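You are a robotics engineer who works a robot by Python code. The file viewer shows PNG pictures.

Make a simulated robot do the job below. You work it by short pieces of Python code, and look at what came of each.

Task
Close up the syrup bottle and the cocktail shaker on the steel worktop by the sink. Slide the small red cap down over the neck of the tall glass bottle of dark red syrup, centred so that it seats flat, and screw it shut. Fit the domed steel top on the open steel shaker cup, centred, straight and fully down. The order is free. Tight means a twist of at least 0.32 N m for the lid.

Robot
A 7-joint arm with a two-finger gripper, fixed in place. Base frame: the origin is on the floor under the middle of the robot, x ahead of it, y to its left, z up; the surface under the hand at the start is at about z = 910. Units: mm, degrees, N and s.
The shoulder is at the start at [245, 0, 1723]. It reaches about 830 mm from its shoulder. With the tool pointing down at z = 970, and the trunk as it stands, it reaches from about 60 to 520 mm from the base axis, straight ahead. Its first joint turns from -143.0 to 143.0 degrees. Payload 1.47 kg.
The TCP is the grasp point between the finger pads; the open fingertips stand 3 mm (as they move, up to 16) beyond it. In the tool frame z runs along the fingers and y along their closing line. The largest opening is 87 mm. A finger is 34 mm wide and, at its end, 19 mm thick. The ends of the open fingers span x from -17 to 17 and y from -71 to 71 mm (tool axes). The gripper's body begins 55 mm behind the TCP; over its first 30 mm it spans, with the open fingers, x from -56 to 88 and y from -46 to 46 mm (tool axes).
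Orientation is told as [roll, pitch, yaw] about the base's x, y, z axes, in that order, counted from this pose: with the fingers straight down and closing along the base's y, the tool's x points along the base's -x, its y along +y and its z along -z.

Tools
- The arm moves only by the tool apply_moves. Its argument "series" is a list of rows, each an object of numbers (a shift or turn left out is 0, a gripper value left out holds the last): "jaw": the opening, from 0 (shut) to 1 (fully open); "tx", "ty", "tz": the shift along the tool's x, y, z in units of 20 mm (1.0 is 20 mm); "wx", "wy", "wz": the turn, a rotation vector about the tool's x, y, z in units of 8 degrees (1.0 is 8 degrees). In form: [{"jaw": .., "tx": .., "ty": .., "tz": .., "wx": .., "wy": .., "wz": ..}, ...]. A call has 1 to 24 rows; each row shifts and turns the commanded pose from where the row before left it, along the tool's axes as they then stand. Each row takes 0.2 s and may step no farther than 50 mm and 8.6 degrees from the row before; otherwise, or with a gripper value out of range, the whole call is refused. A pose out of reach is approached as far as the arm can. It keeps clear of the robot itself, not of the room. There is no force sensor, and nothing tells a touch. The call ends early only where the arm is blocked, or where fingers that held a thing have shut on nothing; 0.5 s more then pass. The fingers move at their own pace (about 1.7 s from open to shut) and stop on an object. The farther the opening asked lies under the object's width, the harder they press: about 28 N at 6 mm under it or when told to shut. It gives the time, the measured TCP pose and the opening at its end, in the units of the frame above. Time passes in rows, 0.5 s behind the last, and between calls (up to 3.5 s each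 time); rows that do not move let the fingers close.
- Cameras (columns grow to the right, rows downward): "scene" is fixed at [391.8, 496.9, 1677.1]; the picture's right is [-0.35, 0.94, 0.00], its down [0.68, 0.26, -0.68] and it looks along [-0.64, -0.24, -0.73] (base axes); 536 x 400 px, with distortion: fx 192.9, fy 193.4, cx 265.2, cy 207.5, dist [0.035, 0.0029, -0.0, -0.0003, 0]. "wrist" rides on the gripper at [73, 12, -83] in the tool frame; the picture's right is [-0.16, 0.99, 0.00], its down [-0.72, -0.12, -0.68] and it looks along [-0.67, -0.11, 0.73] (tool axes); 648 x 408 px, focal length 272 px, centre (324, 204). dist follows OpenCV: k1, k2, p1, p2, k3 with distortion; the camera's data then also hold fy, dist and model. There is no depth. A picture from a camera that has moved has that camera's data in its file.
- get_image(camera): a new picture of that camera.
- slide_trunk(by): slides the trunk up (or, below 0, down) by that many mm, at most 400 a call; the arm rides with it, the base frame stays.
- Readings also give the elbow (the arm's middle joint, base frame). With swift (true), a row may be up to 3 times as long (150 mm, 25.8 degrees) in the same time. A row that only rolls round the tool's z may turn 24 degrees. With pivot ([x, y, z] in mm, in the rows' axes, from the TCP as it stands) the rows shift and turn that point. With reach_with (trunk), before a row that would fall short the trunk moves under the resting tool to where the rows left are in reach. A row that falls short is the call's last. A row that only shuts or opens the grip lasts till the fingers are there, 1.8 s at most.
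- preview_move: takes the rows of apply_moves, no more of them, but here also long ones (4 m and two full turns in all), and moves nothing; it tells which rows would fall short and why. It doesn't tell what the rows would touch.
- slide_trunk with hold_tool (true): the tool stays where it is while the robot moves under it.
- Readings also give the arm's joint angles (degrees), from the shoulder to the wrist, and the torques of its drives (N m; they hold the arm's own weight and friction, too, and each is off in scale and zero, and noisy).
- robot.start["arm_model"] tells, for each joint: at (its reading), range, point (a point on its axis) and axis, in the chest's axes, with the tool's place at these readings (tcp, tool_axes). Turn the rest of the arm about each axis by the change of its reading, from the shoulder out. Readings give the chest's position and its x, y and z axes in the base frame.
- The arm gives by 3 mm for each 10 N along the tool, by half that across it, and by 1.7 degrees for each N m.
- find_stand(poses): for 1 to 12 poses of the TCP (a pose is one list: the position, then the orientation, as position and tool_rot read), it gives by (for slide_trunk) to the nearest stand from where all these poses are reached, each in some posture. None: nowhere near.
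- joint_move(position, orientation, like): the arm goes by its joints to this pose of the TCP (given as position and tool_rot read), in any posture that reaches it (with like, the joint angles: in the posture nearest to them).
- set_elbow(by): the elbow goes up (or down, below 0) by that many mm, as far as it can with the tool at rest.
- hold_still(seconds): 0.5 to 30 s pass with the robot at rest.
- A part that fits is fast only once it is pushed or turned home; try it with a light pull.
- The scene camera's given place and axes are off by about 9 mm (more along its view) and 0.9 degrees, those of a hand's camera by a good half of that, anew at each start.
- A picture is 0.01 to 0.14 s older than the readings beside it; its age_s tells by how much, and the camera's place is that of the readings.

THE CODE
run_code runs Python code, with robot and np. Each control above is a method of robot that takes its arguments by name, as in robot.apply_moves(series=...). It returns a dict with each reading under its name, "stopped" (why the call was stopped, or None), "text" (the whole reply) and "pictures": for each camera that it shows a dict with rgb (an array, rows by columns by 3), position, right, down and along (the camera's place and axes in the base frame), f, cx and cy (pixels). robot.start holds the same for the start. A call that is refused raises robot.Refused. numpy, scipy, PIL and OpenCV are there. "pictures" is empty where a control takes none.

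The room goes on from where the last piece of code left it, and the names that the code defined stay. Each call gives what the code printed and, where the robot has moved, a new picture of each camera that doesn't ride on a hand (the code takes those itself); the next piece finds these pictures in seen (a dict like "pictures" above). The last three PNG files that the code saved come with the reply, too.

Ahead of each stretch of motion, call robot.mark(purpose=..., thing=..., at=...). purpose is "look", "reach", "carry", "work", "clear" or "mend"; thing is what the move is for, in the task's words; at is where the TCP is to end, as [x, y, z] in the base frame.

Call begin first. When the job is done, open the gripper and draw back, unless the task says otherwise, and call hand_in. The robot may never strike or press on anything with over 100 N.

Request:
begin()

```text
The code runs in /workdir/runs/start0.
clock: 0.0
position: [-50.7, 378.3, 1447.4]
tool_rot: [0.1, -0.1, 0.0]
width: 86.9
joint angles: [-99.3, 32.0, -18.9, 5.7, 4.2, -39.2, 138.9]
joint torques: [-0.04, 11.83, 1.22, 3.57, 0.1, 0.01, -0.06]
elbow: [69.3, 273.6, 1631.3]
trunk travel left (down, up): [-1013.0, 227.0]
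chest position: [-0.1, -0.3, 1637.8]
chest axes: [[1.0, 0.0, 0.0], [0.0, 1.0, 0.0], [0.0, 0.0, 1.0]]
at 0 s; pictures: scene
```

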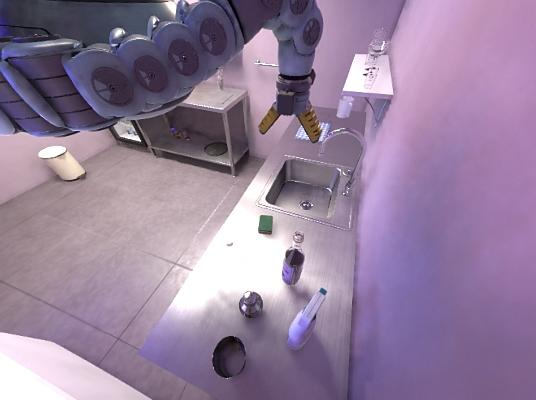

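```python
import pprint
s=robot.start
pprint.pprint({k:v for k,v in s.items() if k!='pictures'})
from PIL import Image
import cv2
def save(p,name,scale=2,crop=None):
    im=Image.fromarray(p['rgb'])
    if crop: im=im.crop(crop)
    im=im.resize((int(im.width*scale),int(im.height*scale)),Image.BICUBIC); im.save(name)
sc0=robot.get_image(camera='scene'); w0=robot.get_image(camera='wrist')
print(sc0['text'], w0['text'])
sc0=sc0['pictures']['scene']; w0=w0['pictures']['wrist']
for p in (sc0,w0): print({k:v for k,v in p.items() if k!='rgb'})
save(sc0,'a.png',5,(170,190,370,400)); save(w0,'b.png',2)
```

```text
{'arm_model': {'at': [-99.34, 32.05, -18.89, 5.7, 4.25, -39.21, 138.94],
               'axis': [[0.0, 0.0, -1.0],
                        [2.9602, 0.4869, 0.0],
                        [-0.0348, 0.2114, -1.9885],
                        [2.7241, 2.9173, 0.2625],
                        [-0.6681, 0.5821, 0.4635],
                        [1.9708, 2.2618, -0.0001],
                        [0.0001, -0.0001, -1.0]],
               'point': [[245.0, 0.0, 85.0],
                         [234.1, 66.3, -60.3],
                         [204.3, 153.5, -50.5],
                         [69.7, 275.4, -7.3],
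                         [38.3, 302.7, 14.5],
                         [-51.0, 380.5, -9.0],
                         [-51.0, 380.5, -69.0]],
               'range': [[-141.0, 141.0],
                         [-24.0, 37.0],
                         [-36.0, 36.0],
                         [-17.0, 37.0],
                         [-164.0, 164.0],
                         [-39.0, 39.0],
                         [-172.0, 172.0]],
               'slides': [False, False, False, False, False, False, False],
               'tcp': [-51.0, 380.5, -191.4],
               'tool_axes': [[-1.0, 0.0001, -0.0001],
                             [0.0001, 1.0, -0.0001],
                             [0.0001, -0.0001, -1.0]]},
 'chest axes': [[1.0, 0.0, 0.0], [0.0, 1.0, 0.0], [0.0, 0.0, 1.0]],
 'chest position': [-0.1, -0.3, 1637.8],
 'clock': 0.0,
 'elbow': [69.3, 273.6, 1631.3],
 'joint angles': [-99.3, 32.0, -18.9, 5.7, 4.2, -39.2, 138.9],
 'joint torques': [-0.04, 11.83, 1.22, 3.57, 0.1, 0.01, -0.06],
 'position': [-50.7, 378.3, 1447.4],
 'stopped': None,
 'text': 'clock: 0.0\n'
         'position: [-50.7, 378.3, 1447.4]\n'
         'tool_rot: [0.1, -0.1, 0.0]\n'
         'width: 86.9\n'
         'joint angles: [-99.3, 32.0, -18.9, 5.7, 4.2, -39.2, 138.9]\n'
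         'joint torques: [-0.04, 11.83, 1.22, 3.57, 0.1, 0.01, -0.06]\n'
         'elbow: [69.3, 273.6, 1631.3]\n'
         'trunk travel left (down, up): [-1013.0, 227.0]\n'
         'chest position: [-0.1, -0.3, 1637.8]\n'
         'chest axes: [[1.0, 0.0, 0.0], [0.0, 1.0, 0.0], [0.0, 0.0, 1.0]]',
 'tool_rot': [0.1, -0.1, 0.0],
 'trunk travel left (down, up)': [-1013.0, 227.0],
 'width': 86.9}
taken taken
{'position': array([ 391.8,  496.9, 1677.1]), 'right': array([-0.3521,  0.936 ,  0.    ]), 'down': array([ 0.6823,  0.2566, -0.6846]), 'along': array([-0.6408, -0.241 , -0.7289]), 'f': 192.9, 'cx': 265.2, 'cy': 207.5, 'fy': 193.4, 'dist': array([ 0.035 ,  0.0029, -0.    , -0.0003,  0.    ]), 'model': 'radial', 'age_s': 0.106}
{'position': array([-123.1,  392.5, 1530.4]), 'right': array([1.590e-01, 9.873e-01, 6.000e-04]), 'down': array([ 0.7233, -0.1169,  0.6805]), 'along': array([ 0.6719, -0.1077, -0.7327]), 'f': 272.4, 'cx': 324.0, 'cy': 204.0, 'age_s': 0.091}
at 0 s; pictures: a.png, b.png
```

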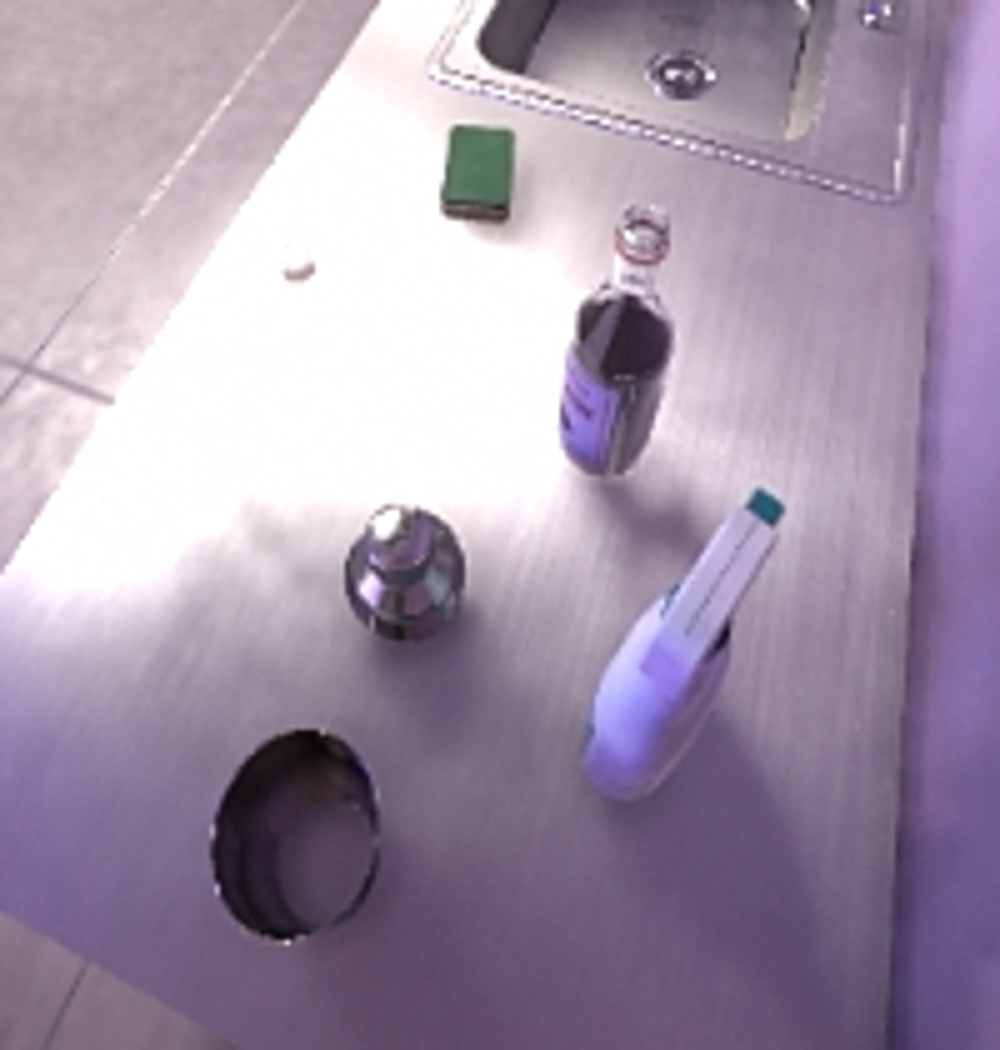

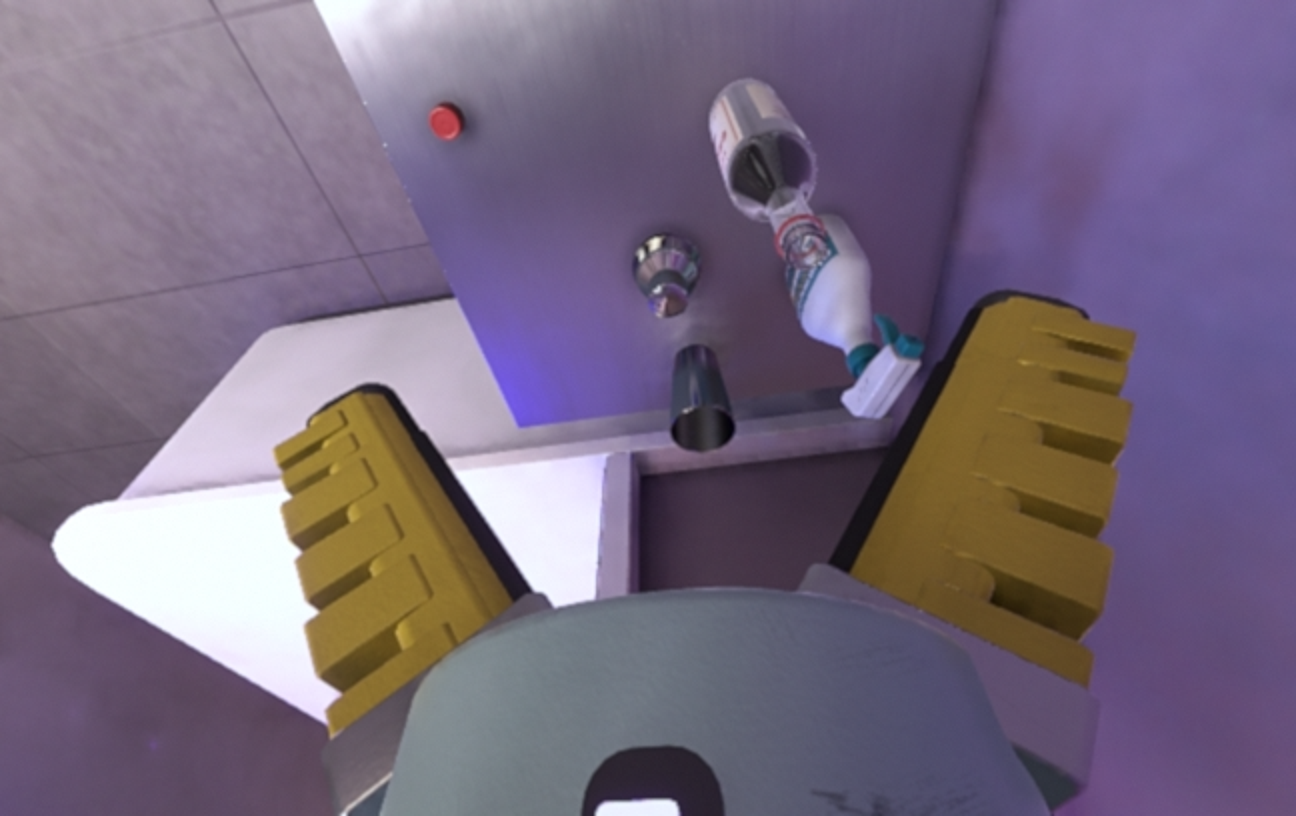

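```python
from scipy.spatial.transform import Rotation as Rot
def ray(p,u,v):
    fx=p['f']; fy=p.get('fy',fx)
    if 'dist' in p:
        K=np.array([[fx,0,p['cx']],[0,fy,p['cy']],[0,0,1]])
        x,y=cv2.undistortPoints(np.array([[[u,v]]],float),K,np.array(p['dist'],float))[0,0]
    else: x=(u-p['cx'])/fx; y=(v-p['cy'])/fy
    d=np.array(p['right'])*x+np.array(p['down'])*y+np.array(p['along'])
    return np.array(p['position'],float), d/np.linalg.norm(d)
def proj(p,X):
    X=np.atleast_2d(X)-p['position']; fx=p['f']; fy=p.get('fy',fx)
    z=X@p['along']; x=X@p['right']/z; y=X@p['down']/z
    if 'dist' in p:
        k1,k2,p1,p2,k3=p['dist']; r2=x*x+y*y; c=1+k1*r2+k2*r2**2+k3*r2**3
        x,y=x*c+2*p1*x*y+p2*(r2+2*x*x), y*c+p1*(r2+2*y*y)+2*p2*x*y
    return np.stack([fx*x+p['cx'],fy*y+p['cy']],-1)
def onz(p,u,v,z):
    o,d=ray(p,u,v); return o+d*(z-o[2])/d[2]
def tri(*obs):
    A=np.zeros((3,3)); b=np.zeros(3); rs=[ray(*o) for o in obs]
    for o,d in rs:
        M=np.eye(3)-np.outer(d,d); A+=M; b+=M@o
    X=np.linalg.solve(A,b)
    return X.round(1),[round(float(np.linalg.norm(np.cross(X-o,d))),1) for o,d in rs]
S=lambda x,y:(sc0,170+x/5-.5,190+y/5-.5)
W=lambda x,y:(w0,x/2-.5,y/2-.5)
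print('cap',tri(S(298,262),W(445,122)))
print('bottle mouth',tri(S(645,225),W(806,249)))
print('shtop top',tri(S(398,528),W(668,302)))
print('cup rim',tri(S(296,836),W(703,427)))
print('spray nozzle',tri(S(765,505),W(908,347)))
print('corner',tri((sc0,139,353),W(519,427)))
print(onz(sc0,139,353,910),onz(*W(519,427),910))
save(w0,'b.png',6,(290,20,480,240))
save(w0,'c.png',12,(200,35,250,85))
save(sc0,'a.png',2.5)
```

```text
cap (array([4.000e-01, 1.738e+02, 9.450e+02]), [4.0, 4.0])
bottle mouth (array([  49.7,  468.5, 1210.6]), [3.6, 3.6])
shtop top (array([ 196.5,  364.5, 1012.4]), [2.1, 2.1])
cup rim (array([ 361.2,  384.2, 1046.7]), [1.1, 1.1])
spray nozzle (array([ 169.4,  562.8, 1174. ]), [5.0, 5.0])
corner (array([439.6,  97.2, 921.9]), [1.8, 1.8])
[440.21569449  92.97998168 910.        ] [451.44627236  89.31160249 910.        ]
at 0 s; pictures: b.png, c.png, a.png
```

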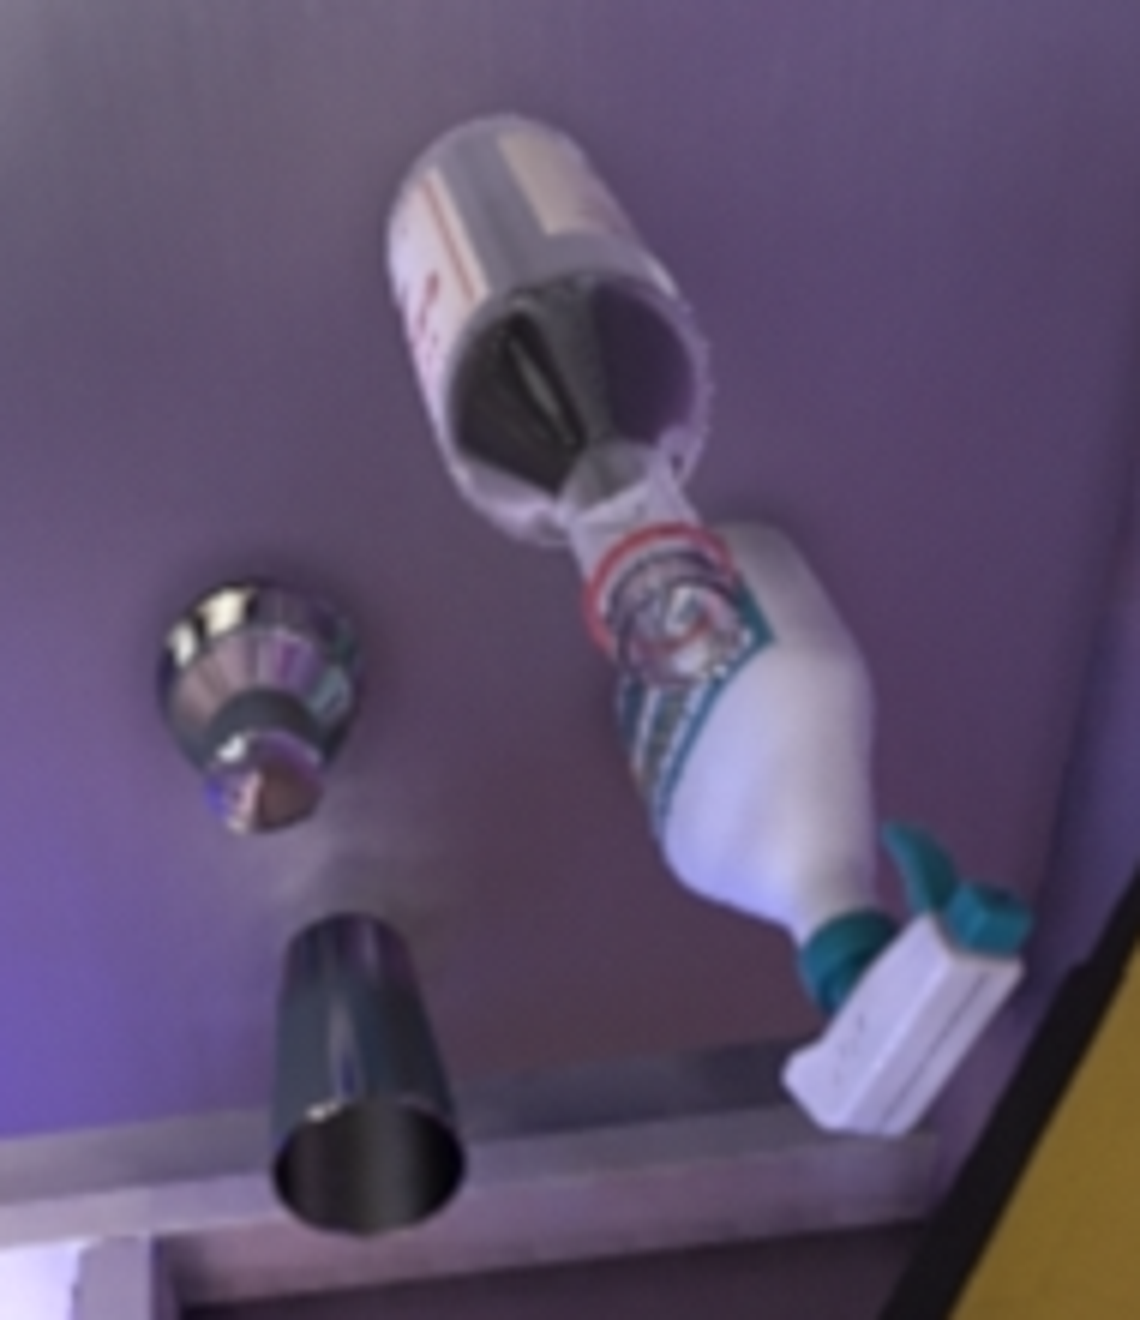

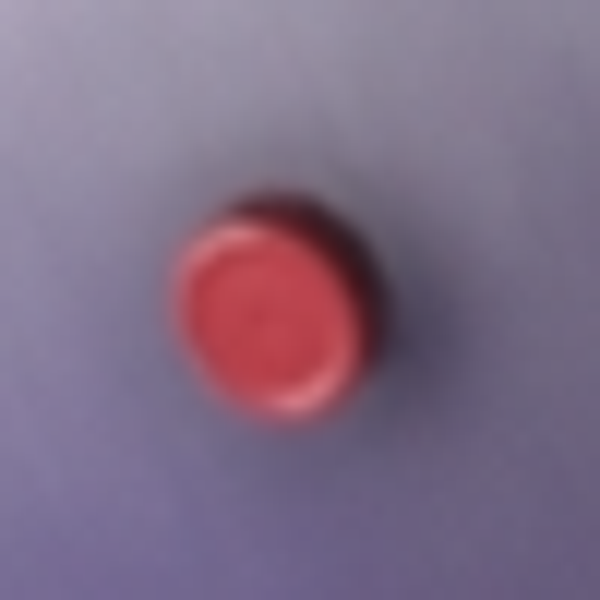

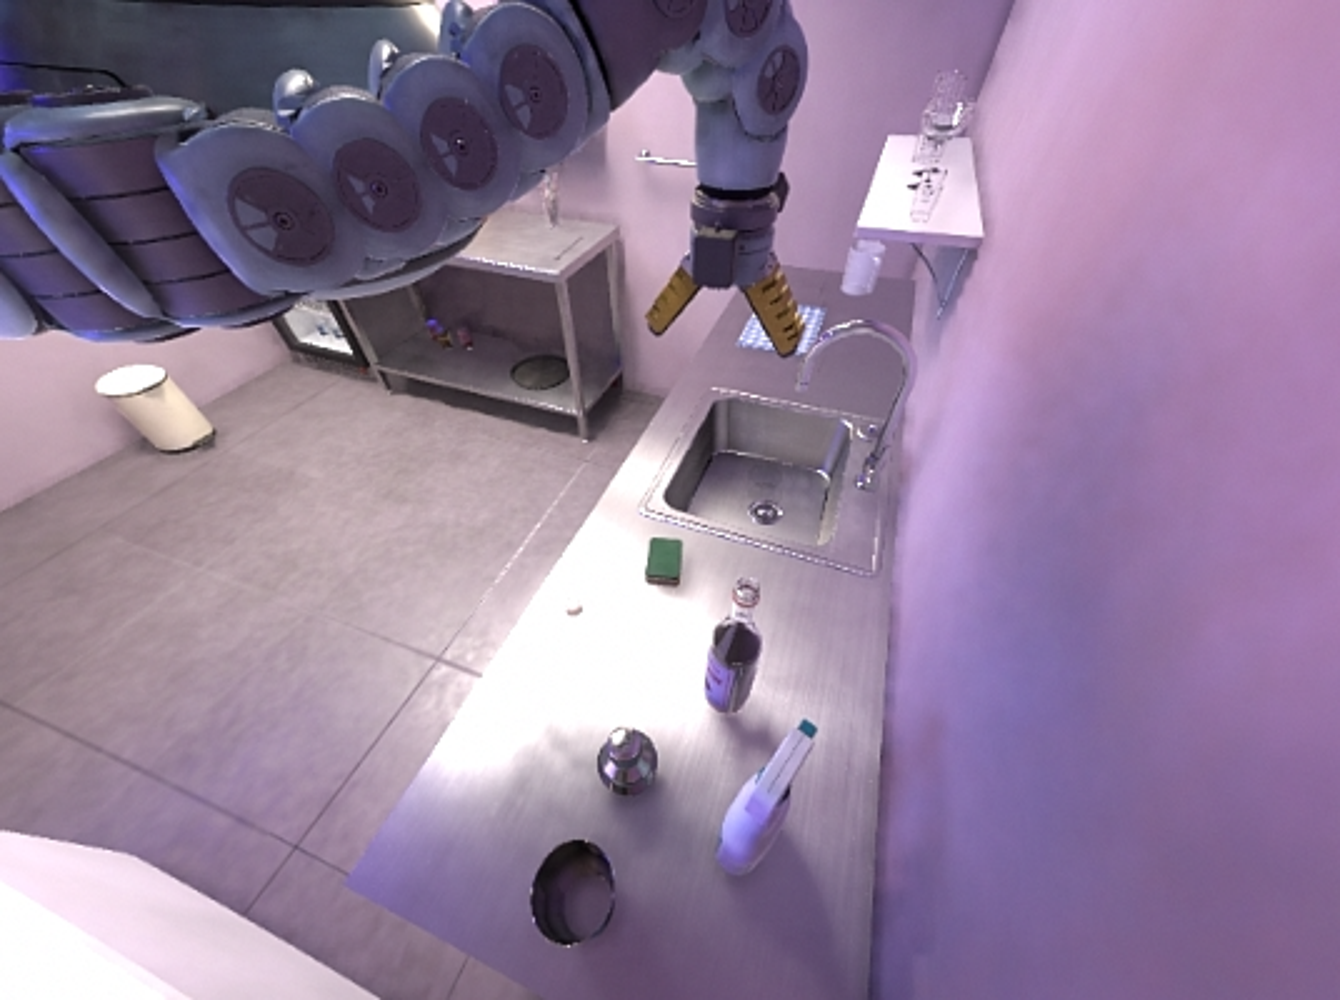

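```python
R0=np.diag([-1.,1,-1])
def Rof(rot): return Rot.from_euler('xyz',rot,degrees=True).as_matrix()@R0
def rotof(R): return Rot.from_matrix(R@R0).as_euler('xyz',degrees=True)
def row(p0,Ra,p1,Rb,jaw=None):
    t=Ra.T@(np.array(p1,float)-p0)/20; w=Rot.from_matrix(Ra.T@Rb).as_rotvec(degrees=True)/8
    r=dict(tx=t[0],ty=t[1],tz=t[2],wx=w[0],wy=w[1],wz=w[2]); r={k:float(v) for k,v in r.items()}
    if jaw is not None: r['jaw']=float(jaw)
    return r
def rows_of(start,wps):
    p,R=np.array(start[:3],float),Rof(start[3:6]); out=[]
    for w in wps:
        p1,R1=np.array(w[:3],float),Rof(w[3:6]); out.append(row(p,R,p1,R1,w[6] if len(w)>6 else None)); p,R=p1,R1
    return out
cur=list(s['position'])+list(s['tool_rot'])
for name,ps in dict(cap=[[0,172,928,0,0,0]],bot=[[50,468,1250,0,0,0],[50,468,1200,0,0,0]],top=[[196,365,990,0,0,0]],cup=[[361,384,1160,0,0,0],[361,384,1110,0,0,0]]).items():
    print(name,robot.find_stand(poses=ps)['text'])
print(robot.find_stand(poses=[[0,172,928,0,0,0],[50,468,1250,0,0,0],[50,468,1200,0,0,0],[196,365,990,0,0,0],[361,384,1160,0,0,0],[361,384,1110,0,0,0]])['text'])
r=robot.preview_move(series=rows_of(cur,[[-30,300,1300,0,0,90],[-10,220,1150,0,0,180],[0,172,1000,0,0,270],[0,172,928,0,0,270]]))
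print(r)
```

```text
cap by: -200.0
bot by: None
top by: -200.0
cup by: -100.0
by: None
{'stopped': None, 'text': "would fall short: row 4 (row 4: the arm would meet the robot's body; short by 63.0 mm and 0.0 degrees; the last pose is in reach with the trunk moved by -100.0 mm; with reach_with the robot looks for a place from which the rows are in reach)", 'would fall short': "row 4 (row 4: the arm would meet the robot's body; short by 63.0 mm and 0.0 degrees; the last pose is in reach with the trunk moved by -100.0 mm; with reach_with the robot looks for a place from which the rows are in reach)", 'pictures': {}}
at 0 s; pictures: scene
```

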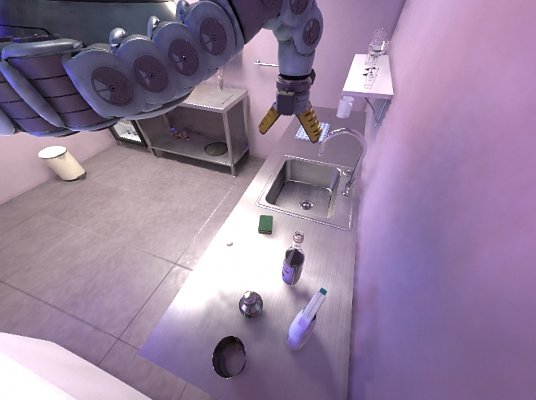

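```python
am=s['arm_model']
def fk(q,chest=(0,0,1637.8)):
    T=np.eye(4)
    for i in range(7):
        a=np.array(am['axis'][i]); p=np.array(am['point'][i])
        R=Rot.from_rotvec(a*np.radians(q[i]-am['at'][i])).as_matrix()
        M=np.eye(4); M[:3,:3]=R; M[:3,3]=p-R@p; T=T@M
    return T[:3,:3]@np.array(am['tcp'])+T[:3,3]+chest, T[:3,:3]@np.array(am['tool_axes']).T
from scipy.optimize import least_squares
lo,hi=np.array(am['range']).T
def ik(p,rot,q0,cz=1637.8):
    R=Rof(rot); q0=np.clip(q0,lo+.01,hi-.01)
    def f(q):
        pp,RR=fk(q,(0,0,cz)); return np.r_[pp-p,Rot.from_matrix(RR.T@R).as_rotvec(degrees=True)*5,(q-q0)*0.01]
    r=least_squares(f,q0,bounds=(lo,hi)); return r.x.round(1),np.linalg.norm(r.fun[:6]).round(1)
for z in (1250,1200):
  for yaw in range(-180,180,30):
    print(z,yaw,robot.find_stand(poses=[[50,468,z,0,0,yaw]])['text'])
q0=np.array(s['joint angles'])
for cz in (1637.8,1537.8,1437.8):
    for nm,p in dict(cap=[0,172,928],bot=[50,468,1250],bot2=[50,468,1200],top=[196,365,990],cup=[361,384,1160],cup2=[361,384,1110]).items():
        print(cz,nm,ik(np.array(p),[0,0,120],np.r_[q0[:6],0],cz))
```

```text
1250 -180 by: -100.0
1250 -150 by: -100.0
1250 -120 by: None
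1250 -90 by: None
1250 -60 by: -100.0
1250 -30 by: -100.0
1250 0 by: -100.0
1250 30 by: -100.0
1250 60 by: -100.0
1250 90 by: -100.0
1250 120 by: -100.0
1250 150 by: -100.0
1200 -180 by: -200.0
1200 -150 by: -200.0
1200 -120 by: -200.0
1200 -90 by: None
1200 -60 by: -200.0
1200 -30 by: -200.0
1200 0 by: -200.0
1200 30 by: -200.0
1200 60 by: -200.0
1200 90 by: -200.0
1200 120 by: -200.0
1200 150 by: -200.0
1637.8 cap (array([-137.7,    6.4,   -1.8,    8.5,   -3.7,  -16.5,   21.1]), np.float64(81.1))
1637.8 bot (array([-107.1,   21.9,   -2.9,    8.5,   -2.3,  -32.5,   -8.1]), np.float64(21.4))
1637.8 bot2 (array([-107. ,   19.9,   -2.8,    8.5,   -2.8,  -30. ,   -8.3]), np.float64(37.4))
1637.8 top (array([-91.2,   9.8,  -2.2,   8.5,  -3.9, -19.9, -25. ]), np.float64(62.9))
1637.8 cup (array([-63.5,  21.5,  -5.6,  -2.5,  -5.8, -18.4, -43.1]), np.float64(0.0))
1637.8 cup2 (array([-67.3,  14.5,  -2.5,   8.5,  -3.8, -25.8, -48.3]), np.float64(1.0))
1537.8 cap (array([-127.3,    7.2,   -8.3,   10.4,  -17.1,  -21.7,   20.9]), np.float64(0.0))
1537.8 bot (array([-107.1,   26.1,   -2.9,    8.5,   -1.2,  -37.3,   -7.7]), np.float64(3.3))
1537.8 bot2 (array([-107.1,   24. ,   -2.9,    8.5,   -1.8,  -34.9,   -7.9]), np.float64(10.0))
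1537.8 top (array([-89.2,  15.8,  -4.1,   2.3,  -6.5, -19.1, -21.3]), np.float64(0.0))
1537.8 cup (array([-60.2,  29. ,  -8.9,  -9.4,  -1.2, -16.5, -41.3]), np.float64(0.0))
1537.8 cup2 (array([-60.6,  25.4,  -8.2,  -6.6,  -5. , -16.8, -40.2]), np.float64(0.0))
1437.8 cap (array([-92.3,  12.9, -31.7,  -8.5, -65.3, -16.7,  77.8]), np.float64(0.0))
1437.8 bot (array([-107.1,   31.9,   -2.7,    5.5,    0.6,  -39. ,   -7.3]), np.float64(6.2))
1437.8 bot2 (array([-107.1,   28.6,   -2.8,    7.8,   -0.5,  -39. ,   -7.5]), np.float64(1.5))
1437.8 top (array([-84.3,  24.6,  -9.1,  -9. ,  -8. , -13. , -11.9]), np.float64(0.0))
1437.8 cup (array([-70.1,  35.5,  -0.8, -12.4,   0.5, -19. , -48.7]), np.float64(0.0))
1437.8 cup2 (array([-64.1,  32.4,  -5.7, -11.4,   1.8, -17.2, -45.6]), np.float64(0.0))
at 0 s; pictures: scene
```

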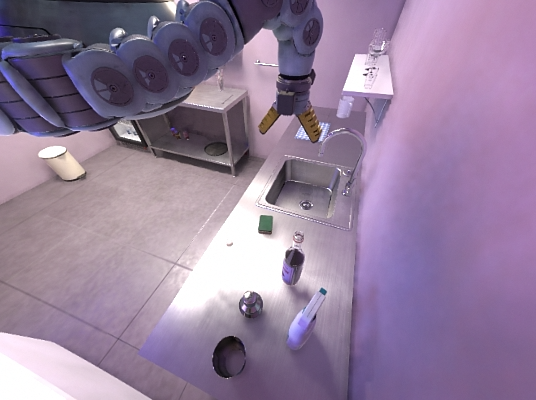

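```python
sh=np.array([245,0.]); b=np.array([50,468.]); u=(b-sh)/np.linalg.norm(b-sh); print(np.linalg.norm(b-sh))
for z in (1170,1185,1200,1215,1230,1245,1260,1275):
    out=[]
    for d in (-15,-10,-5,0,4,8,12):
        p=b+u*d
        out.append(robot.find_stand(poses=[[p[0],p[1],z,0,0,120]])['by'])
    print(z,out)
```

```text
507.0
1170 [-200.0, -200.0, -200.0, -200.0, None, None, None]
1185 [-200.0, -200.0, -200.0, -200.0, -200.0, None, None]
1200 [-200.0, -200.0, -200.0, -200.0, None, None, None]
1215 [-200.0, -200.0, -200.0, -200.0, None, None, None]
1230 [-200.0, -200.0, -200.0, -200.0, None, None, None]
1245 [-200.0, -100.0, -200.0, -200.0, None, None, None]
1260 [-100.0, -100.0, -100.0, -100.0, None, None, None]
1275 [-100.0, -100.0, -100.0, -100.0, None, None, None]
at 0 s; pictures: scene
```

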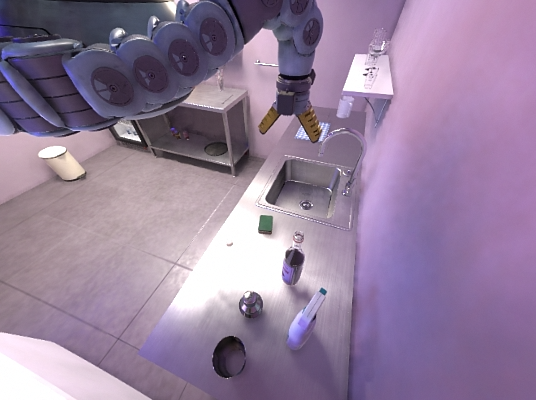

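```python
print('base',onz(*W(275,328),0),onz(*W(455,298),0))
def onx(p,u,v,x):
    o,d=ray(p,u,v); return (o+d*(x-o[0])/d[0]).round()
for pt in [(120,497),(450,470),(610,452),(640,475),(890,445),(55,540),(600,598),(640,590),(325,720)]:
    print(pt,[onx(*W(*pt),x) for x in (470,520,560)])
print(tri((sc0,135/2.5,857/2.5),W(70,515)))
print('wall',onz(sc0,354,260,910),onz(sc0,349,390,910),onz(*W(990,30),910),onz(*W(940,280),910))
print('spray base',onz(*S(630,750),910), tri(S(660,660),W(860,405)))
save(sc0,'a.png',5,(0,280,220,400))
save(w0,'b.png',3,(0,130,480,380))
```

```text
base [ 7.11925919e+02 -1.01647135e+03 -2.27373675e-13] [ 6.98521090e+02 -3.72125746e+02 -2.27373675e-13]
(120, 497) [array([ 470., -622.,  948.]), array([ 520., -708.,  898.]), array([ 560., -776.,  859.])]
(450, 470) [array([470., -18., 970.]), array([520., -53., 923.]), array([560., -81., 885.])]
(610, 452) [array([470., 237., 969.]), array([520., 224., 922.]), array([560., 214., 884.])]
(640, 475) [array([ 470.,  284., 1021.]), array([520., 275., 978.]), array([560., 268., 944.])]
(890, 445) [array([ 470.,  634., 1014.]), array([520., 654., 971.]), array([560., 670., 936.])]
(55, 540) [array([ 470., -677., 1028.]), array([ 520., -767.,  986.]), array([ 560., -839.,  952.])]
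(600, 598) [array([ 470.,  238., 1206.]), array([ 520.,  225., 1179.]), array([ 560.,  214., 1157.])]
(640, 590) [array([ 470.,  286., 1200.]), array([ 520.,  277., 1172.]), array([ 560.,  270., 1150.])]
(325, 720) [array([ 470.,  -64., 1324.]), array([ 520., -102., 1307.]), array([ 560., -133., 1293.])]
(array([ 361.4, -164.4, 1118.8]), [178.2, 178.2])
wall [-127.40947712  710.97525205  910.        ] [296.51232333 715.11330601 910.        ] [ 14.92355908 696.90052246 910.        ] [283.47909157 703.10402449 910.        ]
spray base [238.55028743 545.8697043  910.        ] (array([ 248.5,  534.1, 1154. ]), [1.0, 1.0])
at 0 s; pictures: a.png, b.png
```

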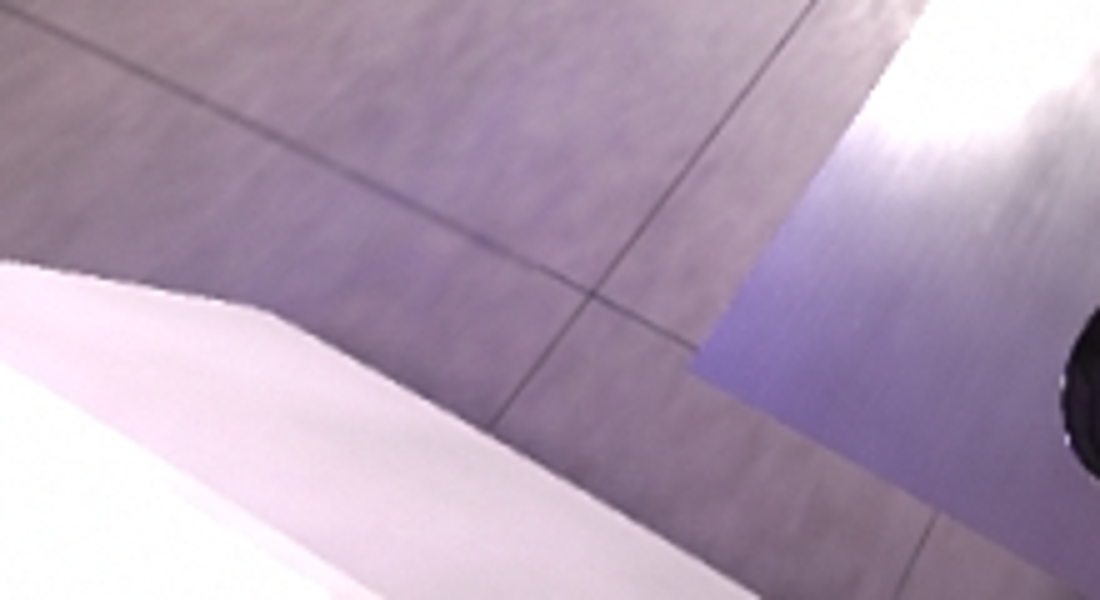

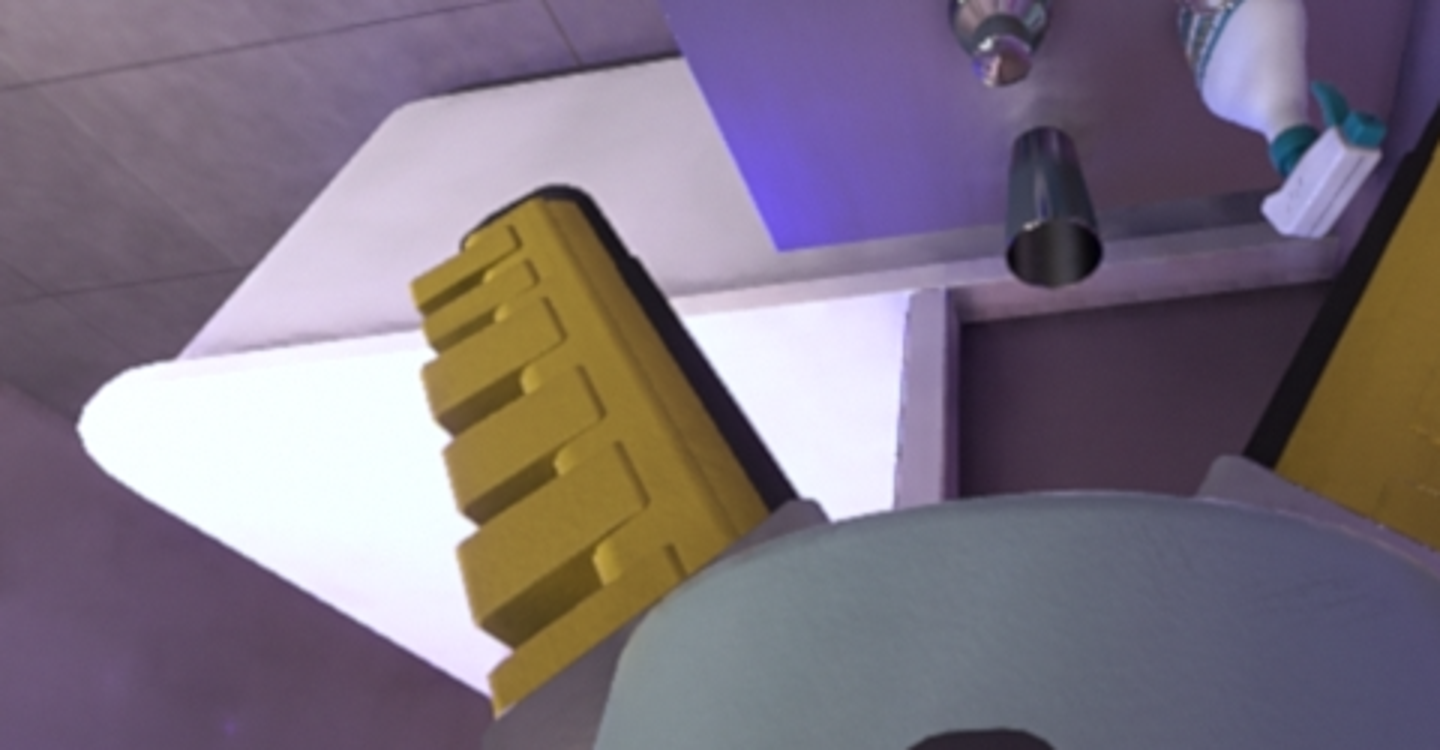

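```python
views=[]
def snap(r,name):
    w=robot.get_image(camera='wrist')['pictures']['wrist']; sc=robot.get_image(camera='scene')['pictures']['scene']
    v=dict(name=name,w=w,sc=sc,pos=np.array(r['position']),rot=np.array(r['tool_rot']),q=r['joint angles'],width=r['width']); views.append(v); return v
def avg(cam,n=6):
    ps=[robot.get_image(camera=cam)['pictures'][cam] for _ in range(n)]
    p=dict(ps[-1]); p['rgb']=np.mean([q['rgb'].astype(float) for q in ps],0).round().astype(np.uint8); return p
def snap(r,name,n=4):
    v=dict(name=name,w=avg('wrist',n),sc=avg('scene',n),pos=np.array(r['position']),rot=np.array(r['tool_rot']),q=r['joint angles'],width=r['width']); views.append(v); return v
v0=snap(s,'start')
robot.mark(purpose='reach',thing='domed steel top',at=[196,365,995])
r=robot.slide_trunk(by=-170); print(r['text'])
v1=snap(r,'low')
save(v1['w'],'b.png',2)
```

```text
clock: 3.1
position: [-51.0, 380.7, 1285.0]
tool_rot: [0.1, -0.1, 0.0]
width: 86.9
joint angles: [-98.8, 31.9, -19.3, 5.7, 3.9, -39.0, 139.0]
joint torques: [-0.01, 11.6, 1.42, 3.28, 0.07, 0.02, -0.06]
elbow: [70.6, 275.4, 1471.5]
trunk travel left (down, up): [-856.0, 384.0]
chest position: [-0.1, -1.9, 1480.6]
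chest axes: [[1.0, 0.0, 0.0], [0.0, 1.0, 0.0], [0.0, 0.0, 1.0]]
stopped: the arm was blocked (arm near the robot's body); the commanded pose is now the measured one
at 3 s; pictures: scene, b.png
```

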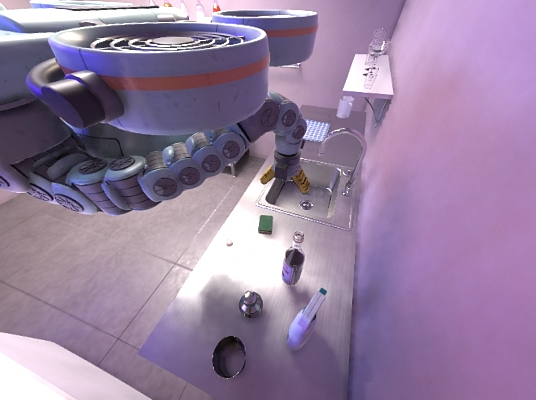

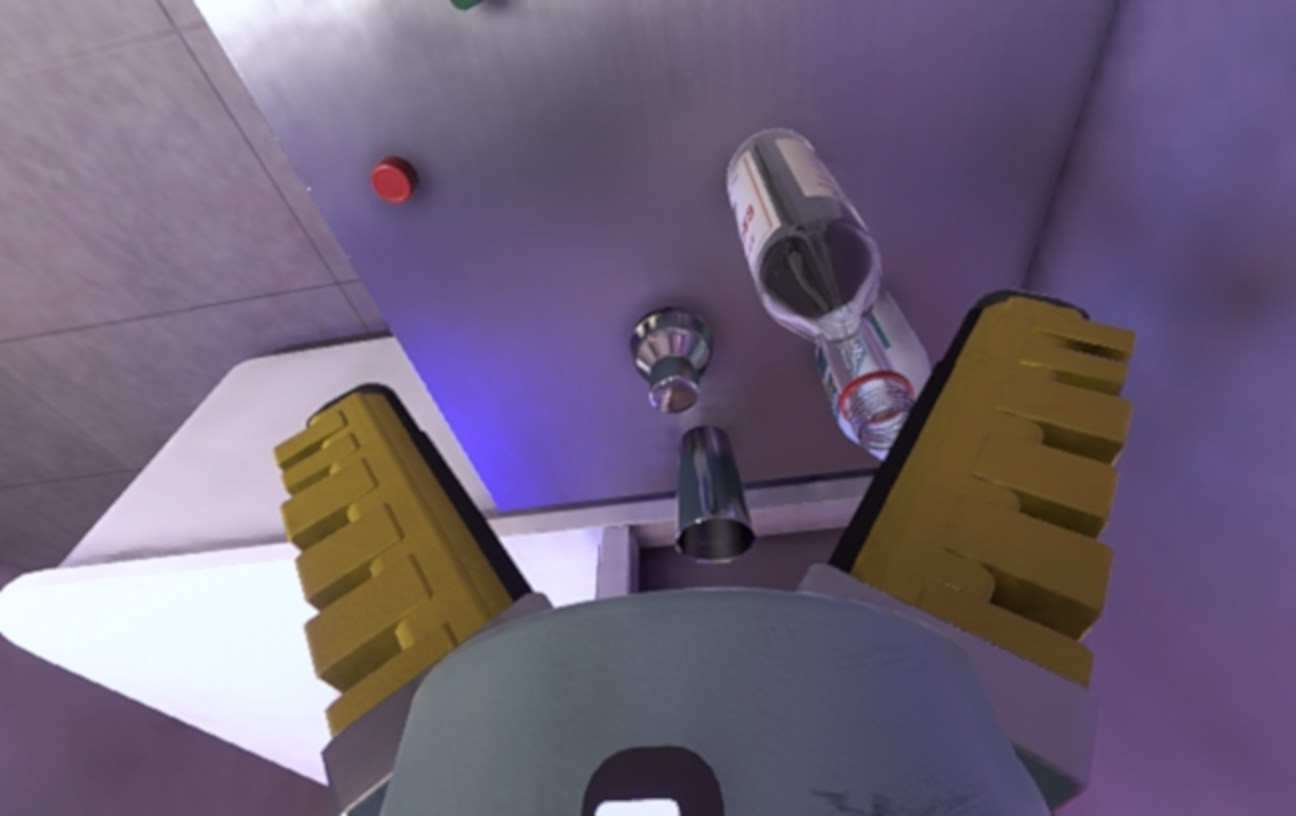

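```python
from scipy.interpolate import PchipInterpolator
cmd=np.r_[r['position'],0,0,0.]; cmd[3:]=r['tool_rot']
Rt=Rof(v1['rot']); 
CP=Rt.T@(v1['w']['position']-v1['pos']); CR=Rt.T@np.stack([v1['w'][k] for k in ('right','down','along')],1)
print(CP,CR)
def camat(pose,CP=CP,CR=CR):
    R=Rof(pose[3:6]); M=R@CR
    return dict(position=np.array(pose[:3])+R@CP,right=M[:,0],down=M[:,1],along=M[:,2],f=272.4,cx=323.5,cy=203.5)
def plan(wps,start=None,v=30,w=7,jaw=None,ease=True,nmin=2):
    st=cmd if start is None else np.array(start,float)
    P=np.array([st]+[np.array(x[:6],float) for x in wps])
    d=np.maximum(np.linalg.norm(np.diff(P[:,:3],axis=0),axis=1)/v,np.linalg.norm(np.diff(P[:,3:],axis=0),axis=1)/w)+1e-6
    t=np.r_[0,np.cumsum(d)]; f=PchipInterpolator(t,P,axis=0)
    n=max(nmin,int(np.ceil(t[-1]))+(2 if ease else 0))
    sp=np.ones(n)
    if ease and n>=4: sp[0]=sp[-1]=.35; sp[1]=sp[-2]=.75
    ts=np.cumsum(sp)/sp.sum()*t[-1]
    pts=[list(f(x)) for x in ts]
    if jaw is not None: pts=[p+[jaw] for p in pts]
    return rows_of(st,pts),np.array(pts[-1][:6])
log=[]
def go(wps,**k):
    global cmd,r
    rows,end=plan(wps,**k)
    r=robot.apply_moves(series=rows); cmd=end
    if r['stopped']: print('STOPPED',r['stopped']); cmd=np.r_[r['position'],r['tool_rot']]; cmd[5]+=360*round((end[5]-cmd[5])/360)
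    log.append((end.copy(),r)); print('cmd',end.round(1)); print(r['text']); return r
objs=dict(cap=[0,172,930],mouth=[50,468,1210],bbase=[50,468,910],top=[196,365,1010],topb=[196,365,910],cup=[361,384,1047],cupb=[361,384,910],noz=[169,563,1174])
for pose in ([90,335,1280,0,0,50],[120,335,1270,0,0,55],[190,350,1240,0,0,120],[196,365,1200,0,0,135],[196,365,1070,0,0,135]):
    c=camat(pose); print(pose,{k:tuple((proj(c,X)[0]*2).astype(int).tolist()) for k,X in objs.items()})
print(robot.preview_move(series=rows_of(cmd,[[90,335,1280,0,0,50],[190,350,1240,0,0,120],[196,365,1070,0,0,135],[196,365,990,0,0,135],[196,365,1100,0,0,135],[361,384,1170,0,0,135],[361,384,1100,0,0,135]]))['text'])
```

```text
[ 73.45328032  10.94681511 -84.10935055] [[-0.15840098 -0.72528537 -0.67001895]
 [ 0.98729924 -0.11551556 -0.1084819 ]
 [ 0.00129962 -0.67873782  0.7343823 ]]
[90, 335, 1280, 0, 0, 50] {'cap': (510, -393), 'mouth': (991, 384), 'bbase': (812, 133), 'top': (581, 244), 'topb': (592, 189), 'cup': (476, 423), 'cupb': (508, 327), 'noz': (846, 536)}
[120, 335, 1270, 0, 0, 55] {'cap': (584, -511), 'mouth': (1064, 381), 'bbase': (839, 123), 'top': (597, 215), 'topb': (605, 161), 'cup': (465, 400), 'cupb': (501, 303), 'noz': (861, 540)}
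[190, 350, 1240, 0, 0, 120] {'cap': (1131, -162), 'mouth': (848, 619), 'bbase': (752, 278), 'top': (628, 124), 'topb': (632, 79), 'cup': (250, 46), 'cupb': (369, 3), 'noz': (546, 595)}
[196, 365, 1200, 0, 0, 135] {'cap': (1174, -10), 'mouth': (793, 725), 'bbase': (720, 313), 'top': (649, 122), 'topb': (649, 72), 'cup': (185, -127), 'cupb': (357, -115), 'noz': (444, 643)}
[196, 365, 1070, 0, 0, 135] {'cap': (1444, 33), 'mouth': (904, 1358), 'bbase': (740, 427), 'top': (650, 256), 'topb': (649, 143), 'cup': (-411, -167), 'cupb': (198, -126), 'noz': (319, 1098)}
would fall short: row 1, 2, 3, 4, 5, 6, 7 (row 1: joint 3, 6 at its end (1 is at the shoulder); short by 87.0 mm and 29.0 degrees; another posture of the arm reaches the last pose; with reach_with the robot looks for a place from which the rows are in reach)
at 3 s; pictures: scene
```

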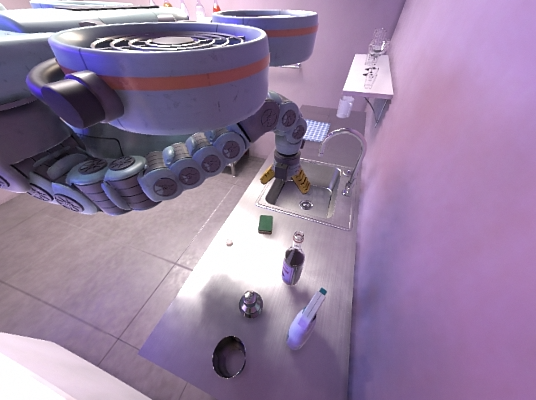

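```python
rng=np.random.default_rng(0)
def fk6(q): return fk(np.r_[q,0],(0,0,0))
def ikax(p,q0):
    def f(q):
        pp,RR=fk6(q); return np.r_[pp-p,(RR[:,2]-[0,0,-1])*400,(q-q0)*0.005]
    rr=least_squares(f,np.clip(q0,lo[:6]+.01,hi[:6]-.01),bounds=(lo[:6],hi[:6]),max_nfev=40); return rr.x.round(1),np.linalg.norm(rr.fun[:6])
rads=[280,320,360,400,440,480,500,510]
print('   ',rads)
for dz in (200,240,280,320,360,400,450,500,560):
    out=[]
    for rad in rads:
        e=min(ikax(np.array([245,rad,-dz]),np.array(q0_))[1] for q0_ in ([-60,30,-19,0,4,-35],[-85,30,0,-8,0,-25]))
        out.append(round(e))
    print(dz,out)
```

```text
[280, 320, 360, 400, 440, 480, 500, 510]
200 [98, 79, 29, 0, 0, 0, 0, 7]
240 [65, 45, 29, 0, 0, 0, 0, 4]
280 [32, 12, 0, 0, 0, 0, 0, 6]
320 [0, 0, 0, 0, 0, 0, 1, 10]
360 [0, 0, 0, 0, 0, 0, 9, 18]
400 [0, 0, 0, 0, 0, 3, 21, 29]
450 [0, 0, 0, 0, 0, 22, 39, 47]
500 [0, 0, 0, 0, 14, 45, 61, 69]
560 [0, 0, 0, 21, 49, 78, 93, 100]
at 3 s; pictures: none, as the robot has not moved
```

```python
tail=[[196,365,1070,0,0,135],[196,365,990,0,0,135],[220,368,1120,0,0,135],[290,375,1165,0,0,135],[361,384,1165,0,0,135],[361,384,1100,0,0,135]]
for head in ([[-20,365,1240,0,0,15],[30,345,1190,0,0,35],[100,335,1150,0,0,60],[180,355,1120,0,0,110]],
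             [[-51,360,1220,0,0,10],[-20,330,1160,0,0,30],[80,320,1120,0,0,60],[180,350,1100,0,0,110]],
             [[20,420,1285,0,0,20],[100,440,1275,0,0,45],[170,410,1220,0,0,80],[196,375,1150,0,0,120]],
             [[20,400,1275,0,0,20],[100,400,1245,0,0,45],[170,380,1190,0,0,80],[196,365,1130,0,0,120]]):
    print(robot.preview_move(series=rows_of(cmd,head+tail))['text'])
```

```text
would fall short: row 2, 3, 4, 5, 6, 7, 8, 9, 10 (row 2: joint 3 at its end (1 is at the shoulder); short by 57.0 mm and 15.0 degrees; another posture of the arm reaches the last pose; with reach_with the robot looks for a place from which the rows are in reach)
would fall short: row 8, 9 (row 8: joint 3, 6 at its end (1 is at the shoulder); short by 44.0 mm and 0.0 degrees; another posture of the arm reaches the last pose; with reach_with the robot looks for a place from which the rows are in reach)
would fall short: row 3, 4, 5, 6, 7, 8, 9, 10 (row 3: joint 3, 6 at its end (1 is at the shoulder); short by 43.0 mm and 16.0 degrees; another posture of the arm reaches the last pose; with reach_with the robot looks for a place from which the rows are in reach)
would fall short: row 2, 3, 4, 5, 6, 7, 8, 9, 10 (row 2: joint 3, 6 at its end (1 is at the shoulder); short by 26.0 mm and 9.0 degrees; another posture of the arm reaches the last pose; with reach_with the robot looks for a place from which the rows are in reach)
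at 3 s; pictures: scene
```

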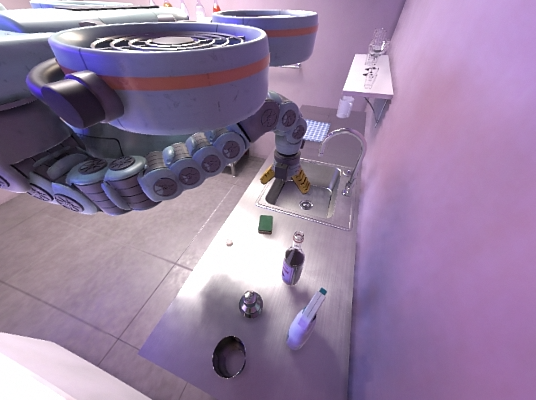

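```python
wps=[[-51,355,1220,0,0,10],[-20,325,1160,0,0,28],[70,315,1125,0,0,55]]
rows,end=plan(wps); pv=robot.preview_move(series=rows); print(len(rows),pv['text'])
c=camat(end); print({k:tuple((proj(c,X)[0]*2).astype(int).tolist()) for k,X in objs.items()})
if 'row' not in str(pv['would fall short']):
    robot.mark(purpose='reach',thing='domed steel top',at=[196,365,995])
    go(wps); v2=snap(r,'mid'); save(v2['w'],'b.png',2)
```

```text
11 every row is in reach
{'cap': (475, -471), 'mouth': (1224, 1003), 'bbase': (845, 280), 'top': (541, 426), 'topb': (563, 318), 'cup': (391, 614), 'cupb': (449, 452), 'noz': (875, 881)}
Traceback (most recent call last):
  File "code11", line 5, in <module>
    if 'row' not in str(pv['would fall short']):
                        ~~^^^^^^^^^^^^^^^^^^^^
KeyError: 'would fall short'
at 3 s; pictures: scene
```

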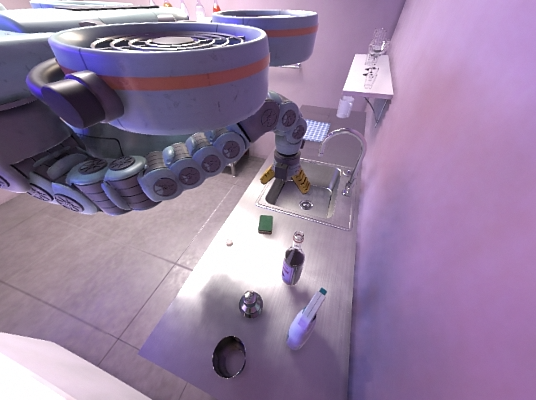

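```python
for wps in ([[-51,355,1220,0,0,5],[-20,325,1160,0,0,12],[70,320,1130,0,0,22],[170,352,1125,0,0,32]],
            [[-51,355,1220,0,0,5],[-20,325,1160,0,0,12],[70,320,1130,0,0,22],[185,360,1115,0,0,32]]):
    rows,end=plan(wps); pv=robot.preview_move(series=rows); print(len(rows),pv['text'])
    c=camat(end); print({k:tuple((proj(c,X)[0]*2).astype(int).tolist()) for k,X in objs.items()})
```

```text
14 every row is in reach
{'cap': (118, -1208), 'mouth': (16880, 1165), 'bbase': (1020, -67), 'top': (654, 257), 'topb': (652, 167), 'cup': (566, 558), 'cupb': (587, 393), 'noz': (1460, 783)}
15 every row is in reach
{'cap': (-11, -1612), 'mouth': (-5449, 344), 'bbase': (1050, -125), 'top': (650, 227), 'topb': (650, 139), 'cup': (558, 557), 'cupb': (582, 384), 'noz': (1589, 818)}
at 3 s; pictures: scene
```

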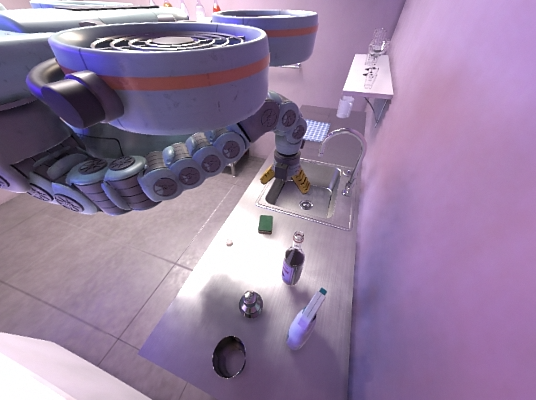

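```python
def ok(rows):
    pv=robot.preview_move(series=rows); print(len(rows),pv['text']); return 'would fall short' not in pv
wps=[[-51,355,1220,0,0,3],[-20,325,1160,0,0,7],[70,320,1130,0,0,13],[175,355,1128,0,0,20]]
if ok(plan(wps)[0]):
    robot.mark(purpose='reach',thing='domed steel top',at=[196,365,995])
    go(wps); v2=snap(r,'mid'); save(v2['w'],'b.png',2)
```

```text
14 every row is in reach
cmd [ 175.  355. 1128.    0.    0.   20.]
clock: 7.0
position: [175.9, 354.6, 1127.9]
tool_rot: [-0.2, 0.2, 19.9]
width: 86.9
joint angles: [-77.9, 9.2, -33.3, 23.4, -68.3, -39.7, 54.3]
joint torques: [0.3, 8.36, -2.95, 2.04, 0.14, -0.03, -0.08]
elbow: [132.1, 204.5, 1311.8]
joints allow a turn about the tool's z of: [110.0, -220.0]
trunk travel left (down, up): [-856.0, 384.0]
chest position: [-0.1, -1.9, 1480.3]
chest axes: [[1.0, 0.0, 0.0], [0.0, 1.0, 0.0], [0.0, 0.0, 1.0]]
at 7 s; pictures: scene, b.png
```

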